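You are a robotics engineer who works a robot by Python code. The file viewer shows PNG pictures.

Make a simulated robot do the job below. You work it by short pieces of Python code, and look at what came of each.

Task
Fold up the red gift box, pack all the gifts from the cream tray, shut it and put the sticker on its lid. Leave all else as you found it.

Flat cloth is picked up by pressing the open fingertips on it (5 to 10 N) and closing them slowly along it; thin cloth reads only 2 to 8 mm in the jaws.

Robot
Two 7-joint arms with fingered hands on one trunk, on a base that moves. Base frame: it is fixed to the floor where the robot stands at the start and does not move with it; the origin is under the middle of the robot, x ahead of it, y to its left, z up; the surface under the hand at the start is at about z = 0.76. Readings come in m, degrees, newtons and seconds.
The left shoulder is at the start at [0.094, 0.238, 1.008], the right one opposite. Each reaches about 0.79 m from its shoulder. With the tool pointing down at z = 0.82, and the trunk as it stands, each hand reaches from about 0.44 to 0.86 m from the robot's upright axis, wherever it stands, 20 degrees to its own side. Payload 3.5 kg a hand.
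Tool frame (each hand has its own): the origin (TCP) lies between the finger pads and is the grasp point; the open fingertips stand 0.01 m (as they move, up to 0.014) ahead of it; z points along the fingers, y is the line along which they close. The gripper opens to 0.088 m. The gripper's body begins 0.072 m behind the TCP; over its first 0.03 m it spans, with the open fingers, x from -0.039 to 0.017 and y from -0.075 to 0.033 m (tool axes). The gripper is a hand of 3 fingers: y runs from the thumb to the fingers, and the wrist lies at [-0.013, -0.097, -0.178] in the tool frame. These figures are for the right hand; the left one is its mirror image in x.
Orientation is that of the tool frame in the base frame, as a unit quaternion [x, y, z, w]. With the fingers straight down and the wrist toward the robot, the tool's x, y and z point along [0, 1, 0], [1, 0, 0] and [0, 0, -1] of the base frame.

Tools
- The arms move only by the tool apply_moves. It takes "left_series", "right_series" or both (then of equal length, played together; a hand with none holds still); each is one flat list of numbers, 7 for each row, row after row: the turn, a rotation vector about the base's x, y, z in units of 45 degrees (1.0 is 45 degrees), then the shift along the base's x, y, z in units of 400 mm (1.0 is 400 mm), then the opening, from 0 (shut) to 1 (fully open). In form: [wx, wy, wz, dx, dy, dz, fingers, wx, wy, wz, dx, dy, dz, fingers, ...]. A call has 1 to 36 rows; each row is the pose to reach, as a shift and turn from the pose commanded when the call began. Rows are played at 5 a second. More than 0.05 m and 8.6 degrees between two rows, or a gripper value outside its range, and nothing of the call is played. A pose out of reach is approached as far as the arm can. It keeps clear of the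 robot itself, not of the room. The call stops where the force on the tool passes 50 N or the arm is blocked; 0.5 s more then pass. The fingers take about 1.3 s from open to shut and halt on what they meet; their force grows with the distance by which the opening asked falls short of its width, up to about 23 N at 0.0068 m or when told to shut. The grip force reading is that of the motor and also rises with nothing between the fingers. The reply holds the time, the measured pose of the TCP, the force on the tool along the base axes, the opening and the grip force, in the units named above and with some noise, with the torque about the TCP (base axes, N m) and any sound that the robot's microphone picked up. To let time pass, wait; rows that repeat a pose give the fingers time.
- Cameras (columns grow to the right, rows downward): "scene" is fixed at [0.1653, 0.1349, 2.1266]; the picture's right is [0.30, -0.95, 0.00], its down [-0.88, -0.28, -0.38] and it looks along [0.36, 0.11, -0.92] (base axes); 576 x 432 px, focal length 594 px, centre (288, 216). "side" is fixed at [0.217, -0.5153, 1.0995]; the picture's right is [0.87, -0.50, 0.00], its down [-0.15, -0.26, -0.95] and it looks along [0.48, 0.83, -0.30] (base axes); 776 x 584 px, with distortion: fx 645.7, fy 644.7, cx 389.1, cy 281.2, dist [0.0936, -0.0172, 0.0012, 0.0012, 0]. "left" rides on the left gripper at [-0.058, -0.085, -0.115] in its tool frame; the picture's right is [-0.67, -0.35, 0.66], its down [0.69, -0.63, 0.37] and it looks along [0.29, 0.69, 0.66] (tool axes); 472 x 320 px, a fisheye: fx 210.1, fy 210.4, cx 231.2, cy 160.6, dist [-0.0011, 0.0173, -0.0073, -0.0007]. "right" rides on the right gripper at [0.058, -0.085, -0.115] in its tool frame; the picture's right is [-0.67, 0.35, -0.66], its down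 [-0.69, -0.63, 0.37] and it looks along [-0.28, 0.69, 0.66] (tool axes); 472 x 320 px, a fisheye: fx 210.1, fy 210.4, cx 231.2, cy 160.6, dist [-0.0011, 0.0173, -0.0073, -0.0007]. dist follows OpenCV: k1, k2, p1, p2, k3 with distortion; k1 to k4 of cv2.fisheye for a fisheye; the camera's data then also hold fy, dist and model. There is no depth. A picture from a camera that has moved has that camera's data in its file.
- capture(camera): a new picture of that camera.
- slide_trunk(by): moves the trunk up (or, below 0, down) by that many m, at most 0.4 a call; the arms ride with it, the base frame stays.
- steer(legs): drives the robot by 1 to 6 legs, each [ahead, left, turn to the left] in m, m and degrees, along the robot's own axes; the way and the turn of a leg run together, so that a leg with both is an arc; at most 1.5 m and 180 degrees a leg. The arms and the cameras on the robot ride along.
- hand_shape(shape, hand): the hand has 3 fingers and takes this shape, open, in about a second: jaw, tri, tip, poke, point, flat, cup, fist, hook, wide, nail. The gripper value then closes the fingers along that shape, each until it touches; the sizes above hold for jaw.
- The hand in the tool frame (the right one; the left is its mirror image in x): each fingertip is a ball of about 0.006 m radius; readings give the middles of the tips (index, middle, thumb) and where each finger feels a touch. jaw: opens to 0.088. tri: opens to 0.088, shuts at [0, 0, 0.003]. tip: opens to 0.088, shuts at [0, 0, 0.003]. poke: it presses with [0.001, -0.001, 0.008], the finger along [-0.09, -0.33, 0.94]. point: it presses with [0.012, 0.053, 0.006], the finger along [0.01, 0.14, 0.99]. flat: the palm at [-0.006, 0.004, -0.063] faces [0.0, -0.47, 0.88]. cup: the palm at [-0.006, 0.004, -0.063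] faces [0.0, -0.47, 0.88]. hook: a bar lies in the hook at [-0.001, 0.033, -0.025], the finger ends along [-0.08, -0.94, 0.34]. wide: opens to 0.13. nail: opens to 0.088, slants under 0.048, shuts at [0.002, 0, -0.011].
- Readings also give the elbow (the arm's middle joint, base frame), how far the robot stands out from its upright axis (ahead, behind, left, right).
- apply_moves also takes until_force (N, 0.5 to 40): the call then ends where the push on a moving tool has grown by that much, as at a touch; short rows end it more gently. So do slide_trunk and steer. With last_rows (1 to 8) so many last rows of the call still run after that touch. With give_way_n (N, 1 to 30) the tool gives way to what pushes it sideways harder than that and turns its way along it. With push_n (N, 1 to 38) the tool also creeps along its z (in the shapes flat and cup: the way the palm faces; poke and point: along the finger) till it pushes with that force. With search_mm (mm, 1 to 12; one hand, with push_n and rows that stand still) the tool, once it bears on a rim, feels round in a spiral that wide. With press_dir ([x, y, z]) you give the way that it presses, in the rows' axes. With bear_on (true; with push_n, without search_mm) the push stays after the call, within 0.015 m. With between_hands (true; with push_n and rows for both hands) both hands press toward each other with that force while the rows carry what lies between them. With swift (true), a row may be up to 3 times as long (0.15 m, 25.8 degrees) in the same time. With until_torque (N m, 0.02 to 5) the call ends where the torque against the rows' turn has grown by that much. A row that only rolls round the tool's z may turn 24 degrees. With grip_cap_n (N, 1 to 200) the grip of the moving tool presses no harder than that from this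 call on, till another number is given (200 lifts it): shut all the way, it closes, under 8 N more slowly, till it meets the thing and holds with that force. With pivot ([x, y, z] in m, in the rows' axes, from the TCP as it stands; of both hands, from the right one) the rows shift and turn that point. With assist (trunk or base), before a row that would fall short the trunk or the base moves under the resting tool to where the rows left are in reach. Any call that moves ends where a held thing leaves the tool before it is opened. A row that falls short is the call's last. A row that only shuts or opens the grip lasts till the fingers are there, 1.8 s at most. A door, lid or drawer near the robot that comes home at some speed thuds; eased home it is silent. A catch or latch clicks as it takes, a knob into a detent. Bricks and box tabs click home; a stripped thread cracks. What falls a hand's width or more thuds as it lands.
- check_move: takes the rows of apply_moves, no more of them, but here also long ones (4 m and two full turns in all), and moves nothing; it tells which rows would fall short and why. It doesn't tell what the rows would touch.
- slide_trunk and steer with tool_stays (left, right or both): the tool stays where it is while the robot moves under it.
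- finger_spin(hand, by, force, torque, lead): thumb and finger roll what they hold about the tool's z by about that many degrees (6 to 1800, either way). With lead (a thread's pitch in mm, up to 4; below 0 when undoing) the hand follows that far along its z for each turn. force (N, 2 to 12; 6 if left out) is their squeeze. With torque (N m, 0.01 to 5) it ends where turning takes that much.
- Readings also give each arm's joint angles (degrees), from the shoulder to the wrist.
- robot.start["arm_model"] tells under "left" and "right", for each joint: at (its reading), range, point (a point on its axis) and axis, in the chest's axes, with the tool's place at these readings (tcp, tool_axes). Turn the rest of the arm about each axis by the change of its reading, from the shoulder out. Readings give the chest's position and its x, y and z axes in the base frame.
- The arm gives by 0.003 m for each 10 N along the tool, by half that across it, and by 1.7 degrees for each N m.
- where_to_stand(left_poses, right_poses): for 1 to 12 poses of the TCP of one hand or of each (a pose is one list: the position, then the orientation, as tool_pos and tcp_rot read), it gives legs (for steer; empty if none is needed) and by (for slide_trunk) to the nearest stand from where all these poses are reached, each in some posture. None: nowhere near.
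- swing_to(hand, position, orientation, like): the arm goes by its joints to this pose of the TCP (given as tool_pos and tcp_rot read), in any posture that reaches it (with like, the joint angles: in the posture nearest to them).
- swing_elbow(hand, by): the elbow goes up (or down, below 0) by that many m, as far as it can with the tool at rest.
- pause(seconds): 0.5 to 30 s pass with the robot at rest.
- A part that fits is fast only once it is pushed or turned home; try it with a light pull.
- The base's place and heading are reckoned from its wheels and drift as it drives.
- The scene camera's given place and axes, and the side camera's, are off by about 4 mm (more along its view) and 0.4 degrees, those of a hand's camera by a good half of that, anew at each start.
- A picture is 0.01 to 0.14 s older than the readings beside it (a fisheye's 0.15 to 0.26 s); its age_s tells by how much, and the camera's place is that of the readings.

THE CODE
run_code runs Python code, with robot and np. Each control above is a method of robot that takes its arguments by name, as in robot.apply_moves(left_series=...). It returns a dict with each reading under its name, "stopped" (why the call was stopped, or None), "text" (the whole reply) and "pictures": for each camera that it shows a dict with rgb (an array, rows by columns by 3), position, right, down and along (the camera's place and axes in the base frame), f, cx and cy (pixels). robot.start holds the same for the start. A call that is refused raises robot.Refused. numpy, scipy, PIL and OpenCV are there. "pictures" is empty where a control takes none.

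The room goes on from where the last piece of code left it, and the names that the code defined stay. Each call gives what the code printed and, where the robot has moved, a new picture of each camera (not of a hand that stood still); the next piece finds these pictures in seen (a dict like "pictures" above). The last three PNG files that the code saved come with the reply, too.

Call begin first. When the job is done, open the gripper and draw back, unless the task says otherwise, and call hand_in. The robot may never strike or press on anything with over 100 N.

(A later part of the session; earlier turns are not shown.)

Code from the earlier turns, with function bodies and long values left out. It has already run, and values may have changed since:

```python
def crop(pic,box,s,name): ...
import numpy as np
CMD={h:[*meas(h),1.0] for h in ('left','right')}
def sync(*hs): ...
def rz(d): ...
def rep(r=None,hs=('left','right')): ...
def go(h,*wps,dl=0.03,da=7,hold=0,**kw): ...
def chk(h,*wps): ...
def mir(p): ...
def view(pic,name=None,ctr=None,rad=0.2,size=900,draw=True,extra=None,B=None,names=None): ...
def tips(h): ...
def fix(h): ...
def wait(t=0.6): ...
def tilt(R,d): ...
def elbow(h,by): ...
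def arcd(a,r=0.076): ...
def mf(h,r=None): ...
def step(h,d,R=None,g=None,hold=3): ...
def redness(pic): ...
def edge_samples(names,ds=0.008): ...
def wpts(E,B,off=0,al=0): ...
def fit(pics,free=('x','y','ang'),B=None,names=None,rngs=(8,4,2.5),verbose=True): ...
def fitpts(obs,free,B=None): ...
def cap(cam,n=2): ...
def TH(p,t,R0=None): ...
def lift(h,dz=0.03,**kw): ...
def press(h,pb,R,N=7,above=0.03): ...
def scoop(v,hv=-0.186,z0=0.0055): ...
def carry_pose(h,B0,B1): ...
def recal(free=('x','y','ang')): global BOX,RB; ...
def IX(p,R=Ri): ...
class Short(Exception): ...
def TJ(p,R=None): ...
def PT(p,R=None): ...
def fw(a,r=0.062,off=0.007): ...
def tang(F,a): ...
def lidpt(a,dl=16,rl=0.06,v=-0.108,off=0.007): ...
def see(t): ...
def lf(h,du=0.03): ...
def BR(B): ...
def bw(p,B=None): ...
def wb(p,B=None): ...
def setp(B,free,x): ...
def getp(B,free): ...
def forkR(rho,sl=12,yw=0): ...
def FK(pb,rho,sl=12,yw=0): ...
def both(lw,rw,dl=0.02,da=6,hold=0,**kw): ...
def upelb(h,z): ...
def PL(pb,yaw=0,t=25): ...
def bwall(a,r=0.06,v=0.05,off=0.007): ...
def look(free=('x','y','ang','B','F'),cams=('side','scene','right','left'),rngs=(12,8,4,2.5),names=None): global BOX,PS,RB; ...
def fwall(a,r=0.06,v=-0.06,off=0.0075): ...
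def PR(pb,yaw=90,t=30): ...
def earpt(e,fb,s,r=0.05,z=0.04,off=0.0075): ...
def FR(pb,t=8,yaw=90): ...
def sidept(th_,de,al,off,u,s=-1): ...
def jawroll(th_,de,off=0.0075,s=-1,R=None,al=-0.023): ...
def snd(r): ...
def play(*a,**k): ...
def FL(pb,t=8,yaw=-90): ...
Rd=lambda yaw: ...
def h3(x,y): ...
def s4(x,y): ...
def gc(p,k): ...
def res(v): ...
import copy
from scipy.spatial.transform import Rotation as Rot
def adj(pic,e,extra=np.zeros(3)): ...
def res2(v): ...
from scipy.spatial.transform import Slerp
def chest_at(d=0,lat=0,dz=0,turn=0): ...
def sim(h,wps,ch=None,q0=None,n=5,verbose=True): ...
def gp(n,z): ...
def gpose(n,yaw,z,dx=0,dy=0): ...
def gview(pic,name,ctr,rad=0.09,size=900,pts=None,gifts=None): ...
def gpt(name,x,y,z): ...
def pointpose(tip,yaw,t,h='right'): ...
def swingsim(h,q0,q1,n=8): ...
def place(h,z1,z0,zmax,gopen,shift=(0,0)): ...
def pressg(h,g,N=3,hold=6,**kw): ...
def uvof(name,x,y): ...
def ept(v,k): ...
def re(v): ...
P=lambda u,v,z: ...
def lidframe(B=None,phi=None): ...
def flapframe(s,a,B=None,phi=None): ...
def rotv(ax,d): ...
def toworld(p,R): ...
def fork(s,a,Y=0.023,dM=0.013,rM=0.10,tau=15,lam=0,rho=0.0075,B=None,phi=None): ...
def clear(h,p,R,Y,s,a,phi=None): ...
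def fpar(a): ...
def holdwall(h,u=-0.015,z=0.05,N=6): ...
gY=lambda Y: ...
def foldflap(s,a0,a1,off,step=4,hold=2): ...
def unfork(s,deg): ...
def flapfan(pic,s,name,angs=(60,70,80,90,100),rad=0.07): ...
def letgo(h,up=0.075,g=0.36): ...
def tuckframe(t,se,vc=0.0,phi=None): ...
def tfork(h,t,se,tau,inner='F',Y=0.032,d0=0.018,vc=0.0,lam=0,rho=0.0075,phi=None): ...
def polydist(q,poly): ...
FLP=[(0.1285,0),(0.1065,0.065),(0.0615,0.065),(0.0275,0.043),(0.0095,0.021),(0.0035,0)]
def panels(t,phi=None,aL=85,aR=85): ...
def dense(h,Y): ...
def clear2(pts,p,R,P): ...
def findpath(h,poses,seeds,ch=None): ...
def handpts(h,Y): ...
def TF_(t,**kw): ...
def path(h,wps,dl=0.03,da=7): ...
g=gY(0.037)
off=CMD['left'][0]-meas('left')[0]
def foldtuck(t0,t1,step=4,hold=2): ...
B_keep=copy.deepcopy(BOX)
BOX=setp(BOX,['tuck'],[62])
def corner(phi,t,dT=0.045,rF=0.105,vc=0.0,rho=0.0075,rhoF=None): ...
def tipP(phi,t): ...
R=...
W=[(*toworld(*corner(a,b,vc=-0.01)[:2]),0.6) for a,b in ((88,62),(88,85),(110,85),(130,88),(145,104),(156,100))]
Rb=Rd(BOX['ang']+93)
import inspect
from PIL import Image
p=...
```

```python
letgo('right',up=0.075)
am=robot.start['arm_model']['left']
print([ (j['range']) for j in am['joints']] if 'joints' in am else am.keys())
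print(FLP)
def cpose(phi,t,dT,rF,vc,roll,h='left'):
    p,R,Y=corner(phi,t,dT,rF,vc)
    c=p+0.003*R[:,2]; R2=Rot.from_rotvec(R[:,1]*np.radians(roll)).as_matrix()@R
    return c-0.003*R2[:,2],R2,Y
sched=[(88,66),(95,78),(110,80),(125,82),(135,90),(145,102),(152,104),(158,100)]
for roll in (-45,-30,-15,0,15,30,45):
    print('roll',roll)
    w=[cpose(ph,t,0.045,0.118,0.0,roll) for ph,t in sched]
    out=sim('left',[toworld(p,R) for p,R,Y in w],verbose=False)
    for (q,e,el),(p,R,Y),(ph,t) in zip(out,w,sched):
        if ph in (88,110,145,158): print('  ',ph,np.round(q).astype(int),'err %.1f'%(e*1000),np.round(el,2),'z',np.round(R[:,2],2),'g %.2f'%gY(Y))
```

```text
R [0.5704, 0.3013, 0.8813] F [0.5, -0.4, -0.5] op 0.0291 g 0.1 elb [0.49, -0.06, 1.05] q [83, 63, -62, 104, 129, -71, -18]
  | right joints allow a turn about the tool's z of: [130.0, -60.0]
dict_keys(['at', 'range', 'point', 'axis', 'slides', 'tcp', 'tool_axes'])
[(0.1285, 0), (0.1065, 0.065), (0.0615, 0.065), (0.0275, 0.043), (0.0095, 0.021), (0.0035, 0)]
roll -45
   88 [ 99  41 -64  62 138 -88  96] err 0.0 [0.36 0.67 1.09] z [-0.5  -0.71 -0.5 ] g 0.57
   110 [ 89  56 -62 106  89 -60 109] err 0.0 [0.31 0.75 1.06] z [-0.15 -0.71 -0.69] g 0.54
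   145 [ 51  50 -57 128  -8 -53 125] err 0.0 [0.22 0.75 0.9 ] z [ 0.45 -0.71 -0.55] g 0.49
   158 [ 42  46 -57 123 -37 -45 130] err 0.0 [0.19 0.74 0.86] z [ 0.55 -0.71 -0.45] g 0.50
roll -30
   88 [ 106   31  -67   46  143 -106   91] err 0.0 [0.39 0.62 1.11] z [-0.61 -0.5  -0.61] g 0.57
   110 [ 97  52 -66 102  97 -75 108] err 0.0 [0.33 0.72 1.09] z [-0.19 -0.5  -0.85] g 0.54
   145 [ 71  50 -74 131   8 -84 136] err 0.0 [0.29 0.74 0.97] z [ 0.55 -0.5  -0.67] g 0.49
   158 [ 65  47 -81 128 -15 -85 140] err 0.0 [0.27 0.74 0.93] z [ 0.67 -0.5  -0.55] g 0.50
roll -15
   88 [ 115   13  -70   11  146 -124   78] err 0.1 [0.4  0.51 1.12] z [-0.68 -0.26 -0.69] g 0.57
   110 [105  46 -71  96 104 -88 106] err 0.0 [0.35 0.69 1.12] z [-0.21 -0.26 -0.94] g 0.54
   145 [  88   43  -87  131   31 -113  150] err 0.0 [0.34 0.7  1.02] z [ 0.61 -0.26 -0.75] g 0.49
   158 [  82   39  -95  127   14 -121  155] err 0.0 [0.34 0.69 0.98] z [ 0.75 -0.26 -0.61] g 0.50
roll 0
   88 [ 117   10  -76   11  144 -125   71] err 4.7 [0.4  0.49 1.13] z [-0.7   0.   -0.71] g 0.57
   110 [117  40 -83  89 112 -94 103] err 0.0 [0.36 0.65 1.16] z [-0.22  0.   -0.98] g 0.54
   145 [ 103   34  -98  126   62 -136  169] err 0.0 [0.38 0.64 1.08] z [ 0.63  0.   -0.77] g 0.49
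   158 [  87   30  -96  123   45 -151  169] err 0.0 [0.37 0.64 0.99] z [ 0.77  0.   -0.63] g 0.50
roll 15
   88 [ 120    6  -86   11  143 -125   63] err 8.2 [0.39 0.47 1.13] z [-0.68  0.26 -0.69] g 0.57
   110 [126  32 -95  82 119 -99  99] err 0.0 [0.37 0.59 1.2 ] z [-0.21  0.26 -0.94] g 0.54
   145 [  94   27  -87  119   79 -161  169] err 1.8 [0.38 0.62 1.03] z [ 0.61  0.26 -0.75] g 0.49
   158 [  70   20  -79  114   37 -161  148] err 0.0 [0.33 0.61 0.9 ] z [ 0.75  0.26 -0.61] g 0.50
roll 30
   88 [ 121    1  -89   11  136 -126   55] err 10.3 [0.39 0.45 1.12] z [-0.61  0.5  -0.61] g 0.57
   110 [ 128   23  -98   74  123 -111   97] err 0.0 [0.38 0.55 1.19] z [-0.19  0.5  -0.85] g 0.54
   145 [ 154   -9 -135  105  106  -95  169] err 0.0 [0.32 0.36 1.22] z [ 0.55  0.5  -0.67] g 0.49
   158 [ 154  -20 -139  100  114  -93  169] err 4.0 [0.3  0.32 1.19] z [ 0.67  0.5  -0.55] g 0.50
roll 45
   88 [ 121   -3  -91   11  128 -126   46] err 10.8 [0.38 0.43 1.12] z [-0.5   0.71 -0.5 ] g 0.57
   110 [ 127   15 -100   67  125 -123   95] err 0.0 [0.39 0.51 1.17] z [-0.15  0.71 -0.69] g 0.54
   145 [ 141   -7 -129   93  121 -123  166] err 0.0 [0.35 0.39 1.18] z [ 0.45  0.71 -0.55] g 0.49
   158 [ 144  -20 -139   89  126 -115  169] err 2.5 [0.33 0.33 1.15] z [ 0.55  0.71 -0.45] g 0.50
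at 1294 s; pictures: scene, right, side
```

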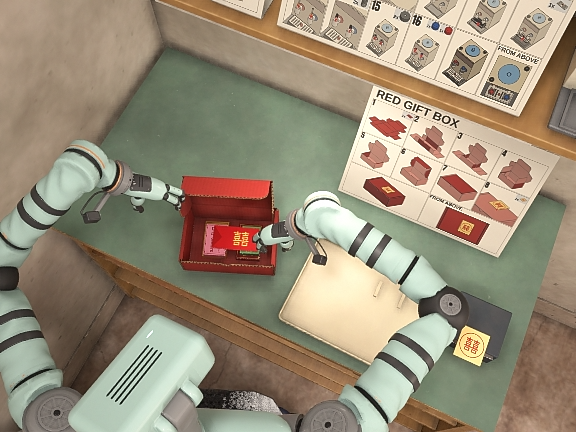

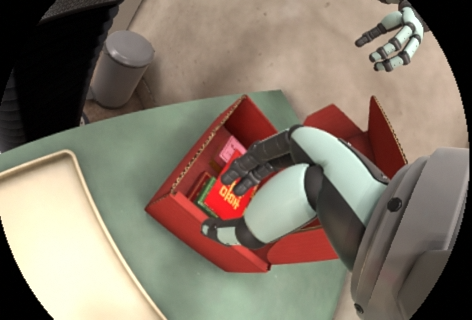

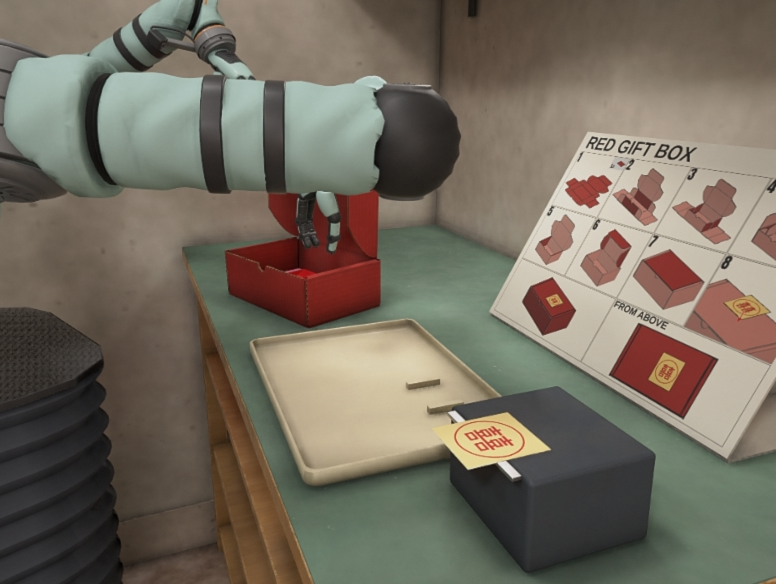

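```python
print(robot.start['arm_model']['left']['range'])
sync('right'); ang=BOX['ang']
go('right',(np.array([0.565,0.24,0.95]),CMD['right'][1],0.6),dl=0.03,grip_cap_n=200)
w=(np.array([0.60,0.17,1.08]),tilt(Rd(ang+65),-10),0.6)
print(chk('right',w))
go('right',w,dl=0.035); rep(hs=['right'])
for roll in (-30,):
    for ph,t in sched:
        p,R,Y=cpose(ph,t,0.045,0.118,0.0,roll)
        print(ph,t,clear2(dense('left',Y),p,R,panels(t,ph)))
look(('x','y','ang','B','lid','tuck','dL','dR'),cams=('side','scene'))
print(BOX)
```

```text
[[-66.0, 170.0], [-23.0, 147.0], [-147.0, 147.0], [2.0, 144.0], [-164.0, 164.0], [-164.0, 164.0], [-172.0, 172.0]]
every row is in reach
right fingertips at the last pose, as now bent (base frame): [[0.601, 0.204, 1.08], [0.615, 0.201, 1.08], [0.594, 0.14, 1.07]]
R [0.602, 0.1722, 1.0777] F [0.4, -0.2, -0.2] op 0.0522 g 0.0 elb [0.4, -0.15, 1.15] q [88, 92, -49, 104, 150, -76, -7]
  | right joints allow a turn about the tool's z of: [160.0, -30.0]
88 66 {'lid': (-3, 4), 'tuck': (0, 8), 'd+1': (60, 7), 's+1': (136, 5), 'd-1': (86, 0), 's-1': (146, 0), 'F': (184, 4), 'B': (107, 23), 'table': (178, 5)}
95 78 {'lid': (-2, 4), 'tuck': (0, 8), 'd+1': (59, 7), 's+1': (137, 5), 'd-1': (86, 0), 's-1': (145, 0), 'F': (165, 8), 'B': (107, 4), 'table': (180, 4)}
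110 80 {'lid': (-2, 4), 'tuck': (0, 8), 'd+1': (59, 7), 's+1': (135, 4), 'd-1': (86, 0), 's-1': (142, 0), 'F': (130, 8), 'B': (106, 4), 'table': (175, 4)}
125 82 {'lid': (-2, 4), 'tuck': (0, 8), 'd+1': (59, 7), 's+1': (125, 4), 'd-1': (86, 0), 's-1': (131, 8), 'F': (92, 8), 'B': (106, 4), 'table': (162, 4)}
135 90 {'lid': (-2, 4), 'tuck': (0, 8), 'd+1': (58, 7), 's+1': (114, 9), 'd-1': (86, 0), 's-1': (114, 8), 'F': (63, 8), 'B': (105, 4), 'table': (135, 8)}
145 102 {'lid': (-1, 4), 'tuck': (0, 8), 'd+1': (57, 7), 's+1': (81, 13), 'd-1': (86, 0), 's-1': (101, 8), 'F': (33, 8), 'B': (105, 4), 'table': (105, 8)}
152 104 {'lid': (-1, 4), 'tuck': (0, 8), 'd+1': (57, 7), 's+1': (66, 13), 'd-1': (86, 0), 's-1': (96, 8), 'F': (15, 8), 'B': (104, 4), 'table': (87, 8)}
158 100 {'lid': (-1, 4), 'tuck': (0, 8), 'd+1': (57, 7), 's+1': (61, 13), 'd-1': (86, 0), 's-1': (95, 8), 'F': (1, 8), 'B': (104, 4), 'table': (74, 8)}
fit {'x': 583.4, 'y': 415.9, 'ang': 14.1, 'B': 85.0, 'lid': 2.1, 'tuck': 55.8, 'dL': 84.9, 'dR': 85.0} n [206, 307] med 0.37
{'c': array([0.5834, 0.4159, 0.761 ]), 'ang': np.float64(14.110686300224174), 'a': {'base': 0.0, 'F': 89, 'B': np.float64(85.04887457222874), 'lid': np.float64(2.0575670718803134), 'tuck': np.float64(55.80419718968515), 'eFL': 90, 'eBL': 90, 'sL': 90, 'rL': 90, 'iL': 90, 'dL': np.float64(84.94130379751033), 'eFR': 90, 'eBR': 90, 'sR': 90, 'rR': 90, 'iR': 90, 'dR': np.float64(85.0)}}
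at 1297 s; pictures: scene, right, side
```

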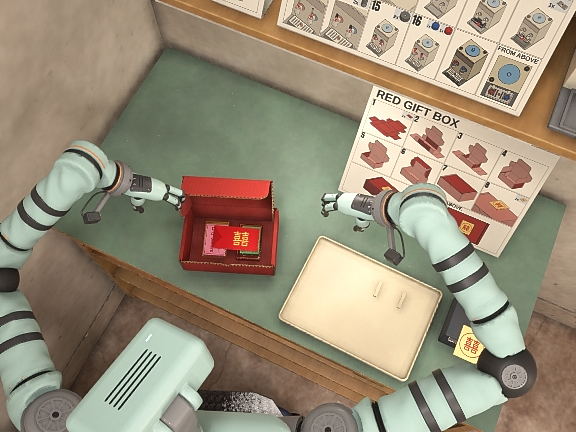

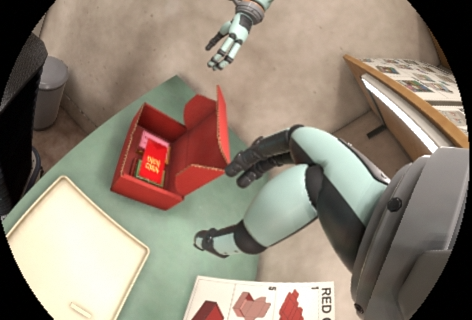

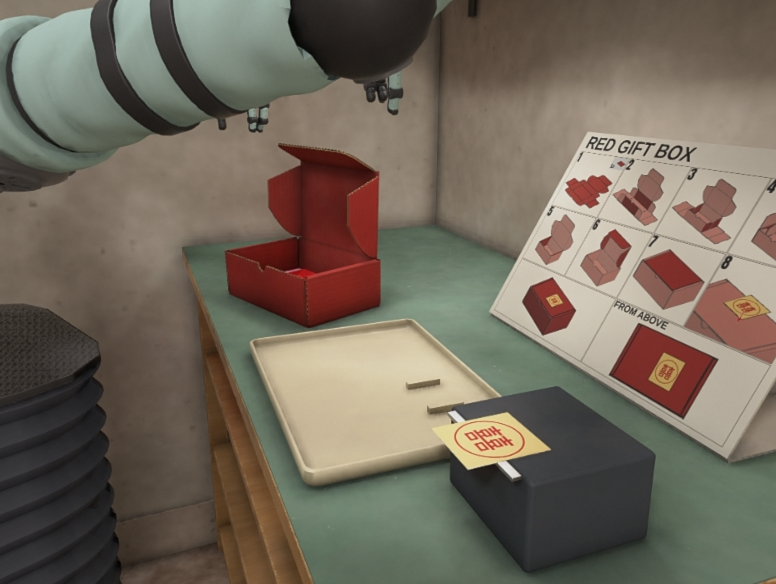

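```python
def cg(phi,t,dT=0.045,rF=0.118,vc=0.0,roll=-30,gapT=0.0,gapF=0.0025):
    p,R,Y=corner(phi,t,dT,rF,vc,rho=0.0075+gapT,rhoF=0.0075+gapF)
    c=p+0.003*R[:,2]; R2=Rot.from_rotvec(R[:,1]*np.radians(roll)).as_matrix()@R
    return c-0.003*R2[:,2],R2,Y
def W(c): 
    p,R=toworld(c[0],c[1]); return (p,R,float(np.clip(gY(c[2]),0,1)))
sync('left')
c0=cg(87,57,gapT=0.014,gapF=0.012,vc=0.0)
print(c0[0],c0[1][:,2],gY(c0[2]),clear2(dense('left',c0[2]),c0[0],c0[1],panels(57,87)))
w0=W(c0); V=rz(BOX['ang'])[:,1]
wa=(w0[0]+V*0.15+np.array([0,0,0.03]),w0[1],w0[2]); wb_=(w0[0]+V*0.12+np.array([0,0,0.004]),w0[1],w0[2])
# clearance along the way
p0,R0,g0=CMD['left']; RBi=rz(BOX['ang']).T
sl=Slerp([0,1],Rot.from_matrix([R0,wa[1]]))
for f in np.linspace(0,1,6):
    p=p0*(1-f)+wa[0]*f; R=sl(f).as_matrix(); cl=clear2(dense('left',0.04),wb(p),RBi@R,panels(57,87)); print(f,min(v[0] for v in cl.values()))
sim('left',[wa[:2],wb_[:2],w0[:2]])
print(chk('left',wa,wb_,w0))
```

```text
[0.0824 0.0015 0.2219] [-0.7145 -0.5    -0.4893] 0.7153826347218366 {'lid': (9, 4), 'tuck': (14, 8), 'd+1': (69, 7), 's+1': (137, 5), 'd-1': (88, 0), 's-1': (147, 0), 'F': (196, 4), 'B': (109, 5), 'table': (175, 5)}
0.0 29
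0.2 3
0.4 7
0.6000000000000001 21
0.8 33
1.0 47
   [ 109   31  -65   11  161 -139   86] err 3.0 mm elb [0.38 0.61 1.13]
   [ 108   27  -68   11  161 -134   83] err 2.7 mm elb [0.39 0.6  1.12]
   [ 111   17  -75   11  161 -119   84] err 4.2 mm elb [0.4  0.54 1.12]
left hand would fall short: row 6, 7, 8, 9 (row 6: the arm is stretched; short by 0.01 m and 9.0 degrees; the last pose is in reach with the trunk moved by -0.1 m; with assist the robot looks for a place from which the rows are in reach)
left fingertips at the last pose, as now bent (base frame): [[0.683, 0.437, 0.953], [0.675, 0.447, 0.948], [0.639, 0.43, 1.013]]
at 1297 s; pictures: scene, side
```

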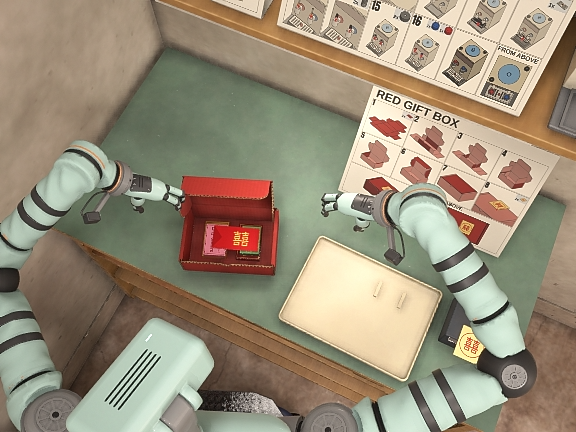

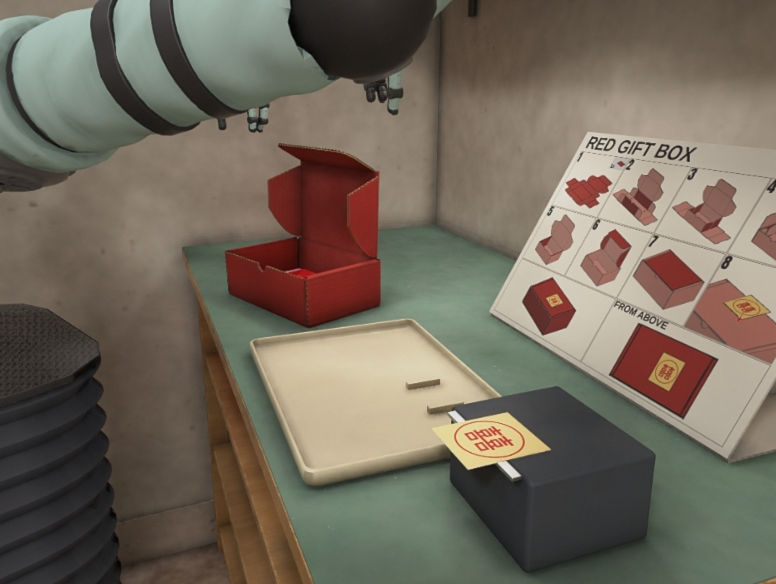

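```python
def cg(phi,t,dT=0.045,rF=0.116,vc=0.0,roll=-30,gapT=0.0,gapF=0.0025,amin=-20,Y0=0.031):
    p,R,Y=corner(phi,t,dT,rF,vc,rho=0.0075+gapT,rhoF=0.0075+gapF)
    c=p+0.003*R[:,2]; T=c-Y*R[:,1]; al=np.degrees(np.arctan2(R[2,1],R[0,1]))
    if al<amin:
        y=np.array([np.cos(np.radians(amin)),0,np.sin(np.radians(amin))]); x=np.array([0,1.,0]); R=np.column_stack([x,y,np.cross(x,y)])
        Y=max(Y,Y0); c=T+Y*y
    R2=Rot.from_rotvec(R[:,1]*np.radians(roll)).as_matrix()@R
    return c-0.003*R2[:,2],R2,Y
S1=[(87,57),(92,66),(100,74),(110,80),(120,82),(130,84)]
for ph,t in S1:
    c=cg(ph,t); cl=clear2(dense('left',c[2]),c[0],c[1],panels(t,ph)); print(ph,t,np.round(c[0],3),'g %.2f'%gY(c[2]),cl['lid'],cl['tuck'])
c0=cg(87,57,gapT=0.016); w0=W(c0)
wa=(w0[0]+V*0.10+np.array([0,0,0.035]),w0[1],w0[2])
p0,R0,g0=CMD['left']; wu=(p0+np.array([0,0,0.025]),R0,0.6)
sl=Slerp([0,1],Rot.from_matrix([R0,wa[1]]))
for f in np.linspace(0,1,6):
    p=wu[0]*(1-f)+wa[0]*f; R=sl(f).as_matrix(); cl=clear2(dense('left',0.034),wb(p),RBi@R,panels(57,87)); print(f,min(v[0] for v in cl.values()))
ws=[wu,wa,w0]+[W(cg(*s)) for s in S1]
sim('left',[w[:2] for w in ws]); print(chk('left',*ws))
```

```text
87 57 [0.083 0.002 0.231] g 0.62 (22, 4) (0, 8)
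92 66 [0.064 0.002 0.223] g 0.61 (14, 4) (0, 8)
100 74 [0.039 0.002 0.209] g 0.59 (5, 4) (0, 8)
110 80 [0.015 0.002 0.195] g 0.58 (0, 4) (0, 8)
120 82 [-0.005  0.001  0.182] g 0.58 (0, 4) (0, 8)
130 84 [-0.022  0.002  0.165] g 0.57 (1, 4) (0, 8)
0.0 47
0.2 33
0.4 34
0.6000000000000001 45
0.8 38
1.0 46
   [  88   57  -35   92  139 -106   10] err 0.0 mm elb [0.3  0.75 1.08]
   [100  51 -56  69 123 -93  82] err 0.0 mm elb [0.33 0.71 1.12]
   [102  39 -60  66 115 -87  88] err 0.0 mm elb [0.37 0.66 1.11]
   [100  41 -60  72 113 -85  91] err 0.0 mm elb [0.36 0.67 1.1 ]
   [ 99  43 -61  79 112 -84  95] err 0.0 mm elb [0.35 0.68 1.1 ]
   [ 97  46 -62  87 109 -82 100] err 0.0 mm elb [0.34 0.7  1.09]
   [ 93  50 -62 100  97 -77 107] err 0.0 mm elb [0.33 0.72 1.08]
   [ 89  53 -62 114  78 -76 117] err 0.0 mm elb [0.31 0.73 1.06]
   [ 82  53 -63 124  58 -78 125] err 0.0 mm elb [0.3  0.74 1.04]
every row is in reach
left fingertips at the last pose, as now bent (base frame): [[0.596, 0.415, 0.932], [0.595, 0.427, 0.925], [0.525, 0.402, 0.917]]
at 1297 s; pictures: scene, side
```

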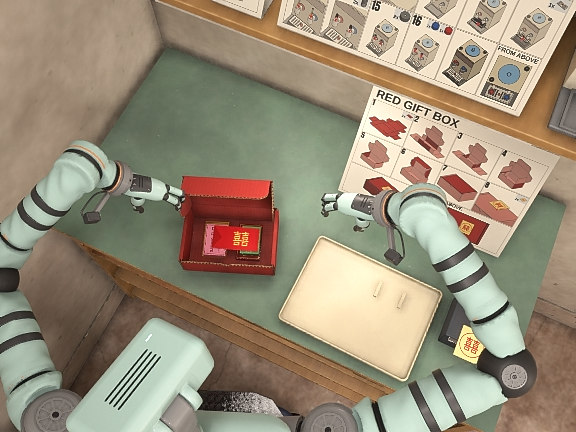

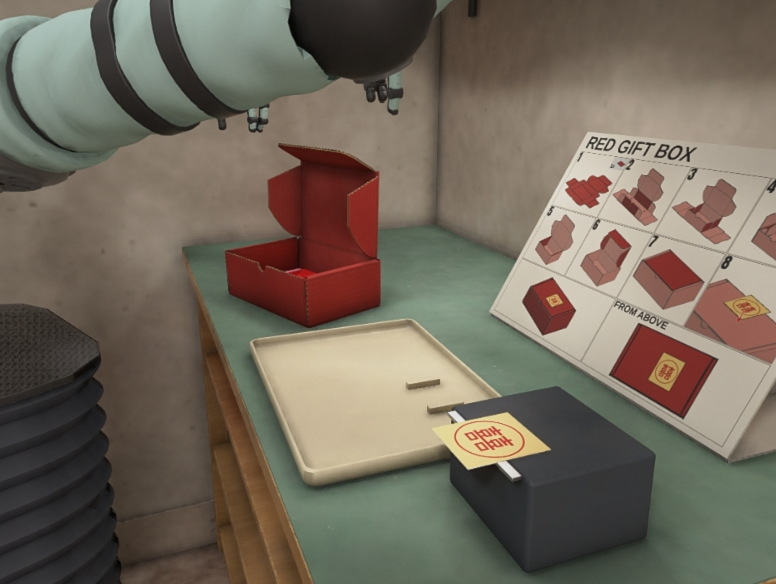

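```python
go('left',wu,wa,dl=0.03); go('left',w0,dl=0.02,hold=1); fix('left'); rep(hs=['left'])
look(('x','y','ang','B','lid','tuck','dL','dR'))
print(np.round([wb(t) for t in tips('left')],4))
crop(PS['side'],(200,60,440,340),3,'/tmp/a.png')
```

```text
L [0.6752, 0.4398, 1.0061] F [0.6, -0.3, -0.4] op 0.061 g 0.1 elb [0.36, 0.67, 1.11] q [103, 39, -61, 67, 115, -86, 89]
  | left joints allow a turn about the tool's z of: [80.0, -50.0]
fit {'x': 584.3, 'y': 415.7, 'ang': 14.2, 'B': 85.2, 'lid': 1.1, 'tuck': 65.3, 'dL': 82.8, 'dR': 60.6} n [205, 258, 263, 87] med 0.64
[[ 0.1277 -0.0047  0.2335]
 [ 0.1252  0.008   0.2261]
 [ 0.0596  0.      0.2543]]
at 1303 s; pictures: scene, left, side, a.png
```

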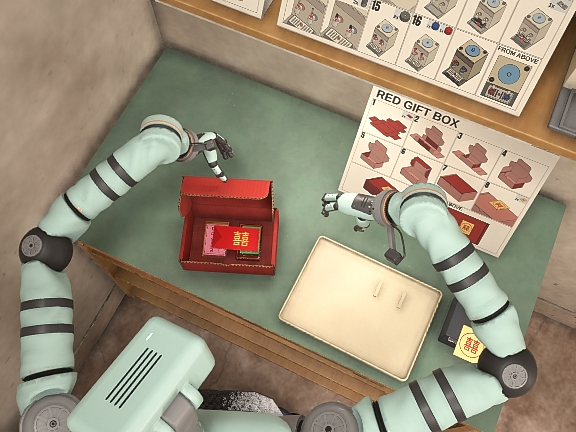

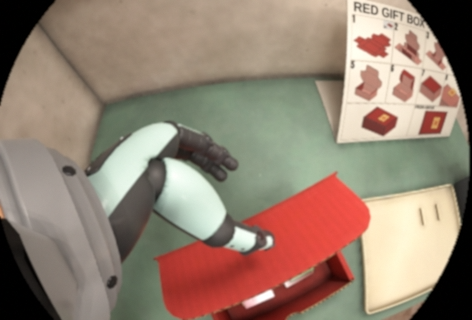

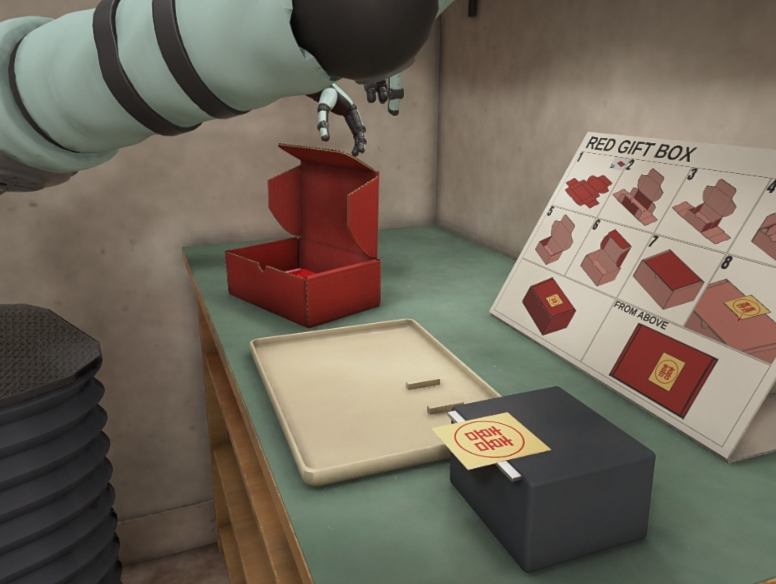

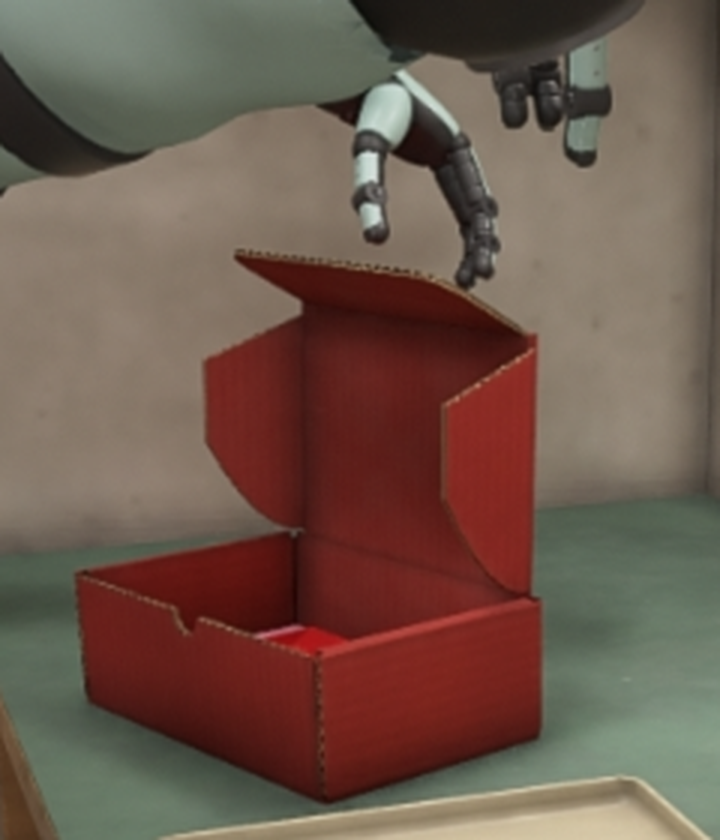

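```python
BOX['a'].update(dL=85,dR=85,tuck=61,B=85.5,lid=1.5); BOX['c']=np.array([0.5845,0.4162,0.761])
def step(S,h='left',uf=7,dl=0.008,**k):
    r=go(h,*[W(cg(*s,**k)) for s in S],dl=dl,da=4,until_force=uf,hold=3)
    print('stopped',r['stopped']); rep(hs=[h]); print(np.round([wb(t) for t in tips(h)],4)); return r
r=step([(87,60),(92,67),(100,75),(110,80)])
p=cap('side',1); crop(p,(190,90,430,340),3.5,'/tmp/a.png')
```

```text
stopped None
L [0.5977, 0.4228, 0.9575] F [-0.1, -0.6, 2.9] op 0.0497 g 0.1 elb [0.33, 0.72, 1.09] q [95, 51, -63, 101, 97, -77, 108]
  | left_mean force: [-0.16, -0.19, 1.68]
  | left_touch: [-, -, [0.0047, -0.0349, 0.0091]]
  | right_mean force: [0.13, -0.2, 0.06]
  | left joints allow a turn about the tool's z of: [140.0, -80.0]
[[ 0.0456 -0.0036  0.1892]
 [ 0.0447  0.0092  0.1816]
 [-0.0175  0.0022  0.2017]]
at 1308 s; pictures: scene, left, side, a.png
```

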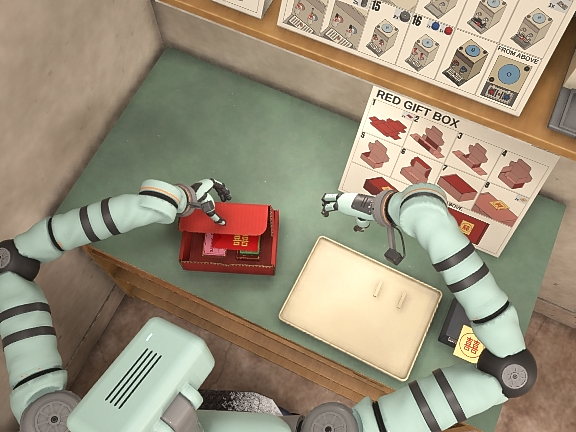

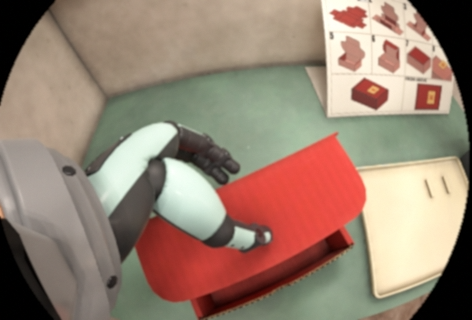

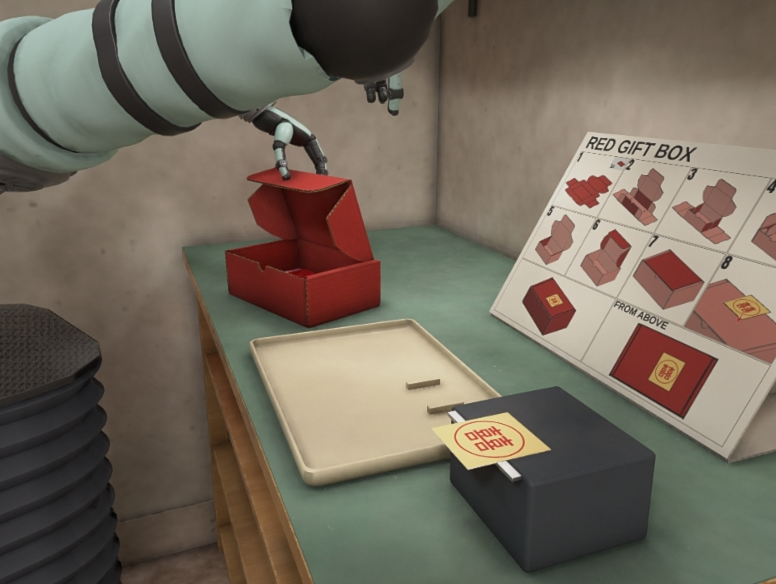

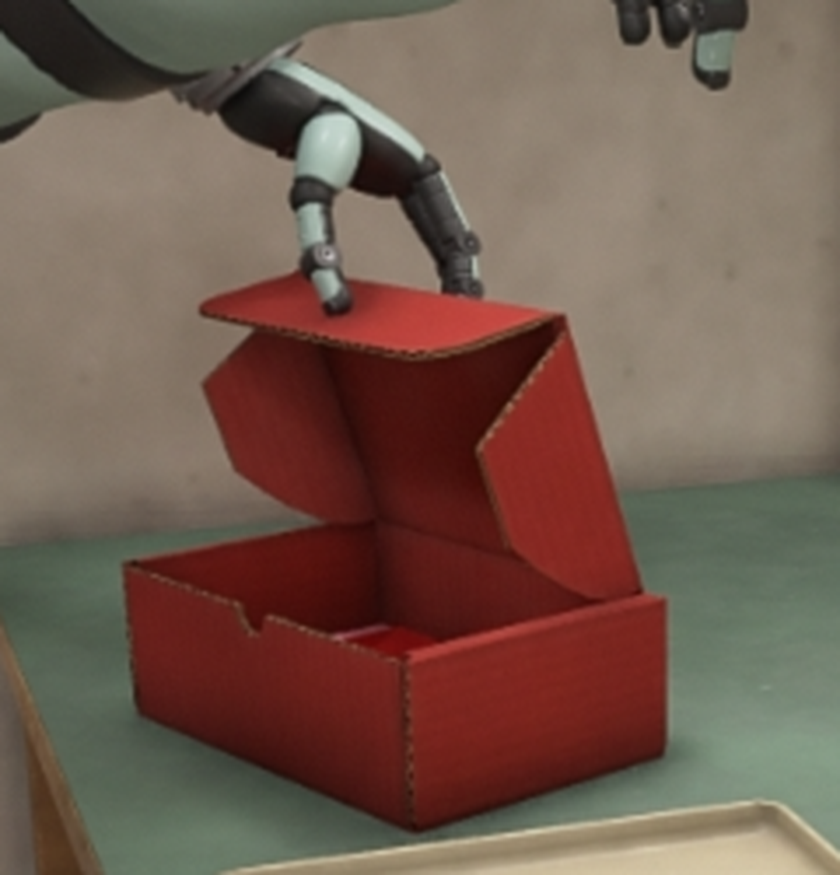

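```python
BOX['a'].update(B=92,lid=18,tuck=76)
look(('x','y','ang','B','lid','tuck'),cams=('side','scene','right'),rngs=(8,5,3,2))
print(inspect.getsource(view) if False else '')
crop(PS['side'],(300,190,400,290),8,'/tmp/a.png')
crop(PS['right'],(80,70,260,230),5,'/tmp/b.png')
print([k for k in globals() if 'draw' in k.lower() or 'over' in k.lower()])
```

```text
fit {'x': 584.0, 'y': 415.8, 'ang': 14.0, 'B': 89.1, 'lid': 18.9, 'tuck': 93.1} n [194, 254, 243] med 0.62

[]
at 1308 s; pictures: a.png, b.png
```

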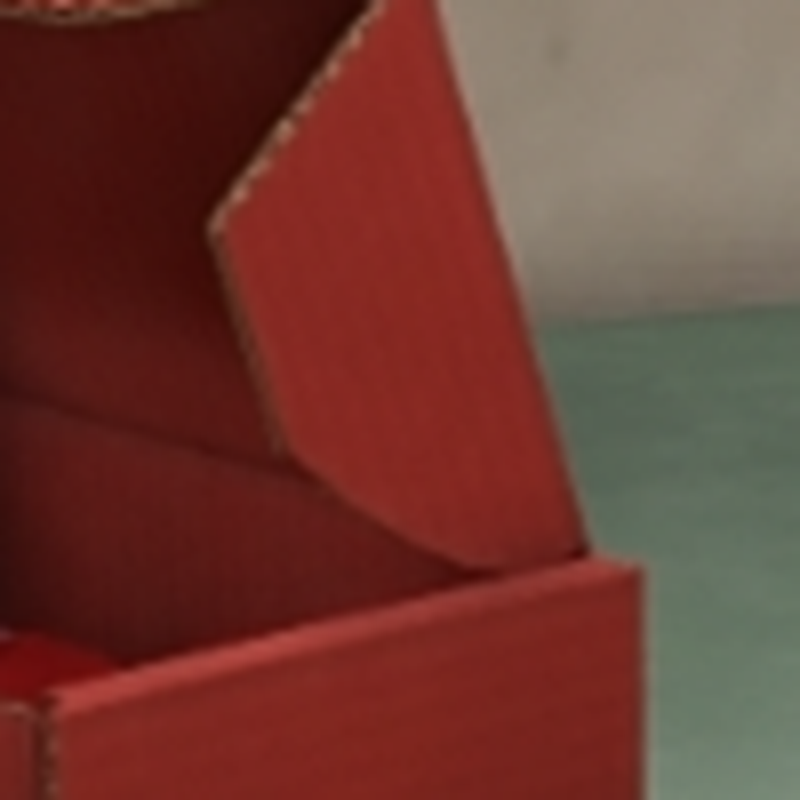

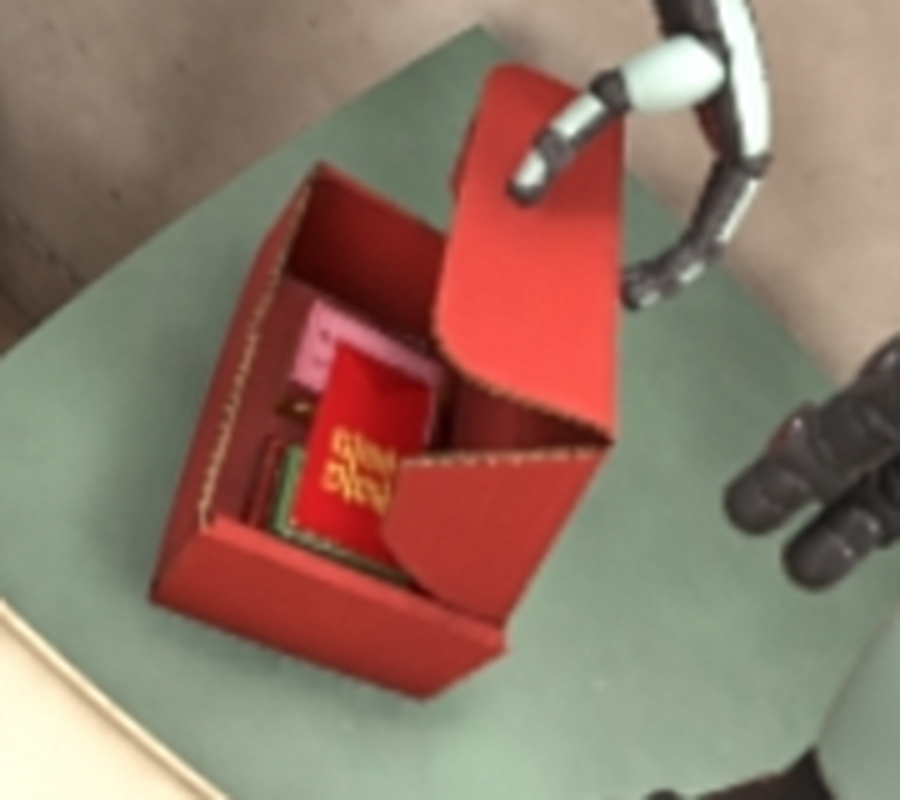

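```python
BOX['a'].update(B=89.1,lid=19,tuck=80); BOX['c']=np.array([0.5843,0.416,0.761]); BOX['ang']=14.1
r=step([(120,81),(131,83)],uf=5)
p=cap('side',1); crop(p,(190,120,430,340),3.5,'/tmp/a.png')
p=cap('right',1); crop(p,(80,70,260,230),5,'/tmp/b.png')
```

```text
stopped None
L [0.5544, 0.4113, 0.9272] F [0.0, -1.0, 1.2] op 0.0503 g 0.0 elb [0.3, 0.74, 1.04] q [84, 54, -65, 126, 58, -79, 128]
  | left_mean force: [1.07, -0.55, 1.61]
  | left_touch: [-, [0.0108, 0.0272, 0.0053], [0.0046, -0.0363, 0.0087]]
  | right_mean force: [0.05, 0.08, 0.11]
  | left joints allow a turn about the tool's z of: [350.0, -40.0]
[[ 0.0014 -0.0041  0.1717]
 [ 0.0021  0.0085  0.1644]
 [-0.0614  0.0009  0.1591]]
at 1311 s; pictures: scene, left, side, a.png, b.png
```

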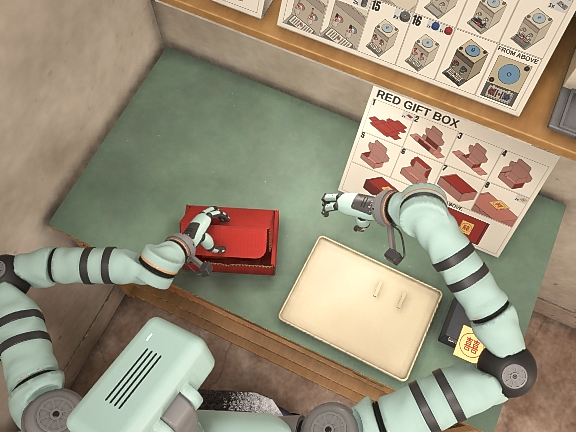

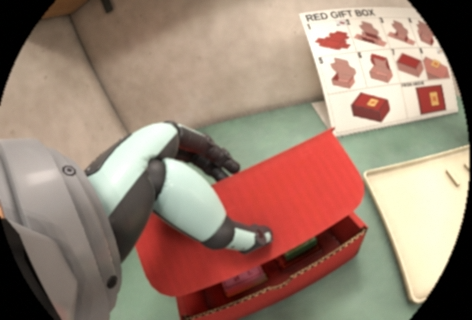

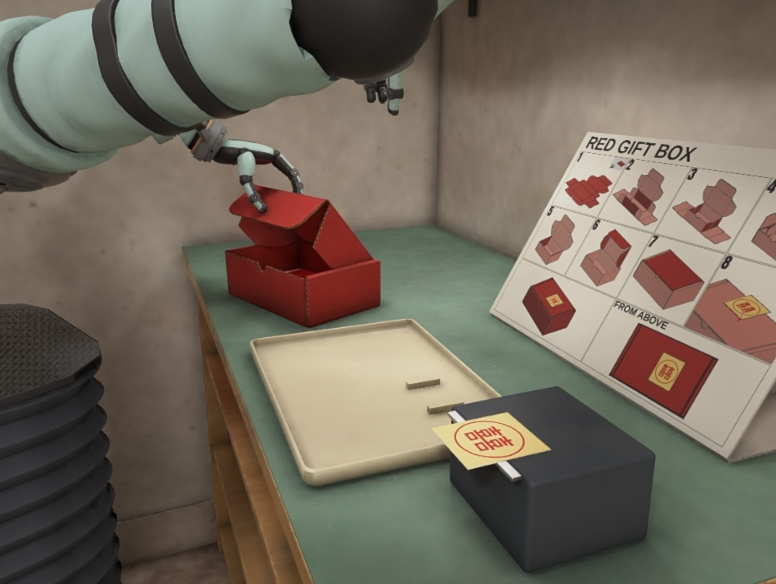

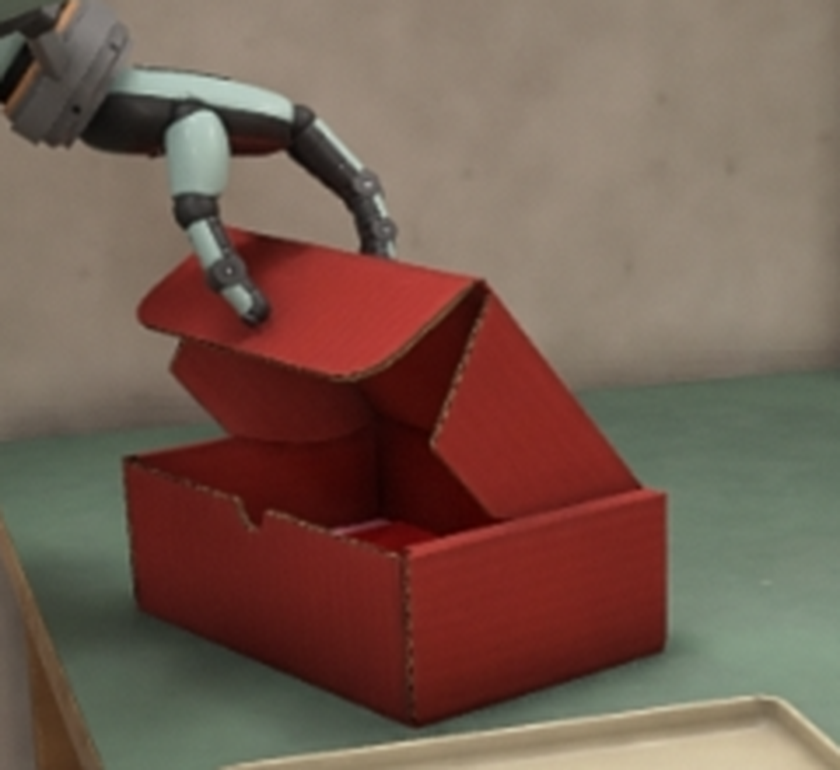

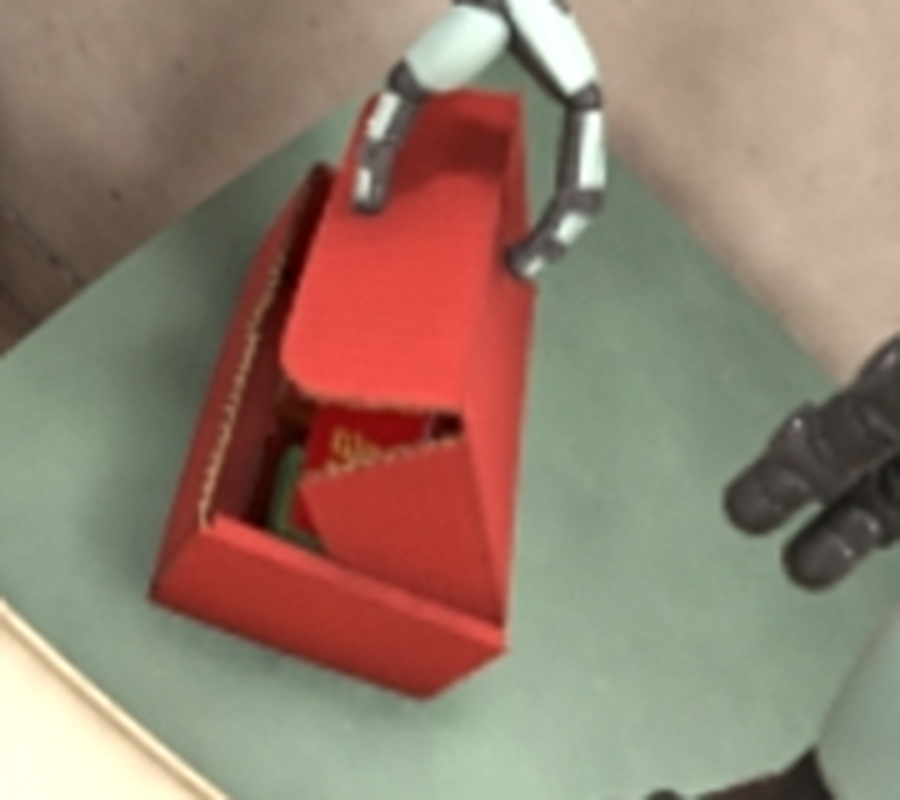

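```python
sync('right'); ang=BOX['ang']
for dy in (87,90,93):
    R=Rd(dy); print(dy,[np.round(R@np.array(t),4) for t in ([0.005,0.049,0.002],[-0.009,0.05,0.003],[0,-0.05,0.001])])
Rb=Rd(ang+87)
w1=(bw([0.11,-0.16,0.24]),Rb,1.0); w2=(bw([0.10,-0.03,0.15]),Rb,1.0); w3=(bw([0.094,-0.03,0.05]),Rb,1.0)
sim('right',[w[:2] for w in (w1,w2,w3)]); print(chk('right',w1,w2,w3))
for pb in ([0.10,-0.03,0.15],[0.094,-0.03,0.05],[0.0815,-0.03,0.05]):
    print(clear2(dense('right',0.05),np.array(pb),Rd(87),panels(83,131)))
```

```text
87 [array([-0.0024,  0.0492, -0.002 ]), array([ 0.0116,  0.0495, -0.003 ]), array([-0.0026, -0.0499, -0.001 ])]
90 [array([-0.005,  0.049, -0.002]), array([ 0.009,  0.05 , -0.003]), array([-0.   , -0.05 , -0.001])]
93 [array([-0.0076,  0.0487, -0.002 ]), array([ 0.0064,  0.0504, -0.003 ]), array([ 0.0026, -0.0499, -0.001 ])]
   [ 102   45  -59   43  150 -106  -29] err 0.0 mm elb [0.52 0.06 1.11]
   [ 97  32 -63  48 136 -86 -29] err 0.0 mm elb [0.52 0.12 1.07]
   [ 88  29 -64  47 130 -76 -38] err 0.0 mm elb [0.51 0.12 1.01]
every row is in reach
right fingertips at the last pose, as now bent (base frame): [[0.671, 0.441, 0.808], [0.685, 0.443, 0.808], [0.689, 0.378, 0.81]]
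{'lid': (62, 8), 'tuck': (86, 15), 'd+1': (93, 1), 's+1': (103, 1), 'd-1': (64, 8), 's-1': (71, 8), 'F': (176, 8), 'B': (71, 8), 'table': (140, 0)}
{'lid': (12, 31), 'tuck': (33, 15), 'd+1': (62, 2), 's+1': (65, 2), 'd-1': (13, 15), 's-1': (22, 8), 'F': (116, 15), 'B': (11, 30), 'table': (40, 0)}
{'lid': (0, 31), 'tuck': (22, 15), 'd+1': (59, 2), 's+1': (63, 2), 'd-1': (5, 15), 's-1': (16, 8), 'F': (107, 15), 'B': (-2, 30), 'table': (40, 0)}
at 1311 s; pictures: scene, side
```

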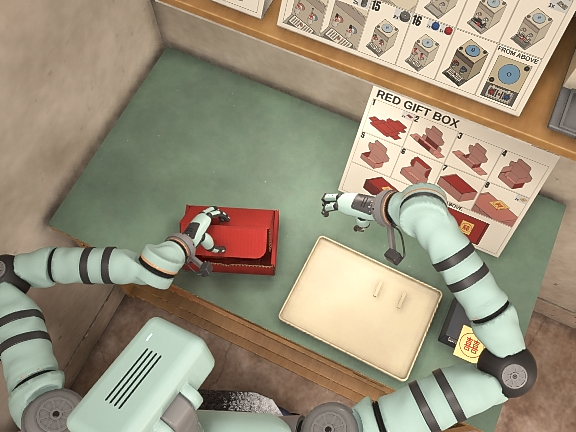

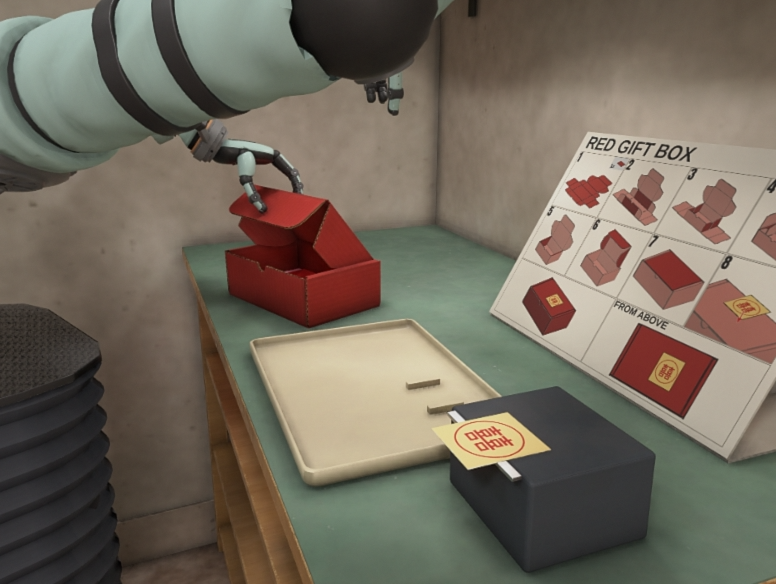

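```python
Rbb=Rot.from_rotvec([0,np.radians(6),0]).as_matrix()@Rd(88); print(np.round(Rbb,2))
for pb in ([0.094,-0.038,0.05],[0.0815,-0.038,0.05]):
    print(clear2(dense('right',0.05),np.array(pb),Rbb,panels(83,131)))
Rb=rz(ang)@Rbb
w1=(bw([0.10,-0.17,0.24]),Rb,1.0); w2=(bw([0.098,-0.038,0.15]),Rb,1.0); w3=(bw([0.094,-0.038,0.05]),Rb,1.0)
sim('right',[w[:2] for w in (w1,w2,w3)]); t=chk('right',w1,w2,w3); print(t)
```

```text
[[-0.99  0.03 -0.1 ]
 [ 0.03  1.    0.  ]
 [ 0.1  -0.   -0.99]]
{'lid': (14, 19), 'tuck': (48, 15), 'd+1': (70, 2), 's+1': (74, 2), 'd-1': (22, 30), 's-1': (17, 8), 'F': (130, 15), 'B': (11, 0), 'table': (39, 4)}
{'lid': (1, 19), 'tuck': (37, 15), 'd+1': (67, 2), 's+1': (71, 2), 'd-1': (12, 30), 's-1': (9, 8), 'F': (121, 15), 'B': (-1, 0), 'table': (39, 4)}
   [ 103   42  -61   36  157 -116  -26] err 0.0 mm elb [0.52 0.07 1.12]
   [ 99  28 -63  36 144 -95 -30] err 0.0 mm elb [0.51 0.14 1.07]
   [ 91  24 -64  33 139 -86 -41] err 0.0 mm elb [0.5  0.15 1.02]
every row is in reach
right fingertips at the last pose, as now bent (base frame): [[0.672, 0.433, 0.809], [0.686, 0.435, 0.807], [0.691, 0.37, 0.81]]
at 1311 s; pictures: scene, side
```

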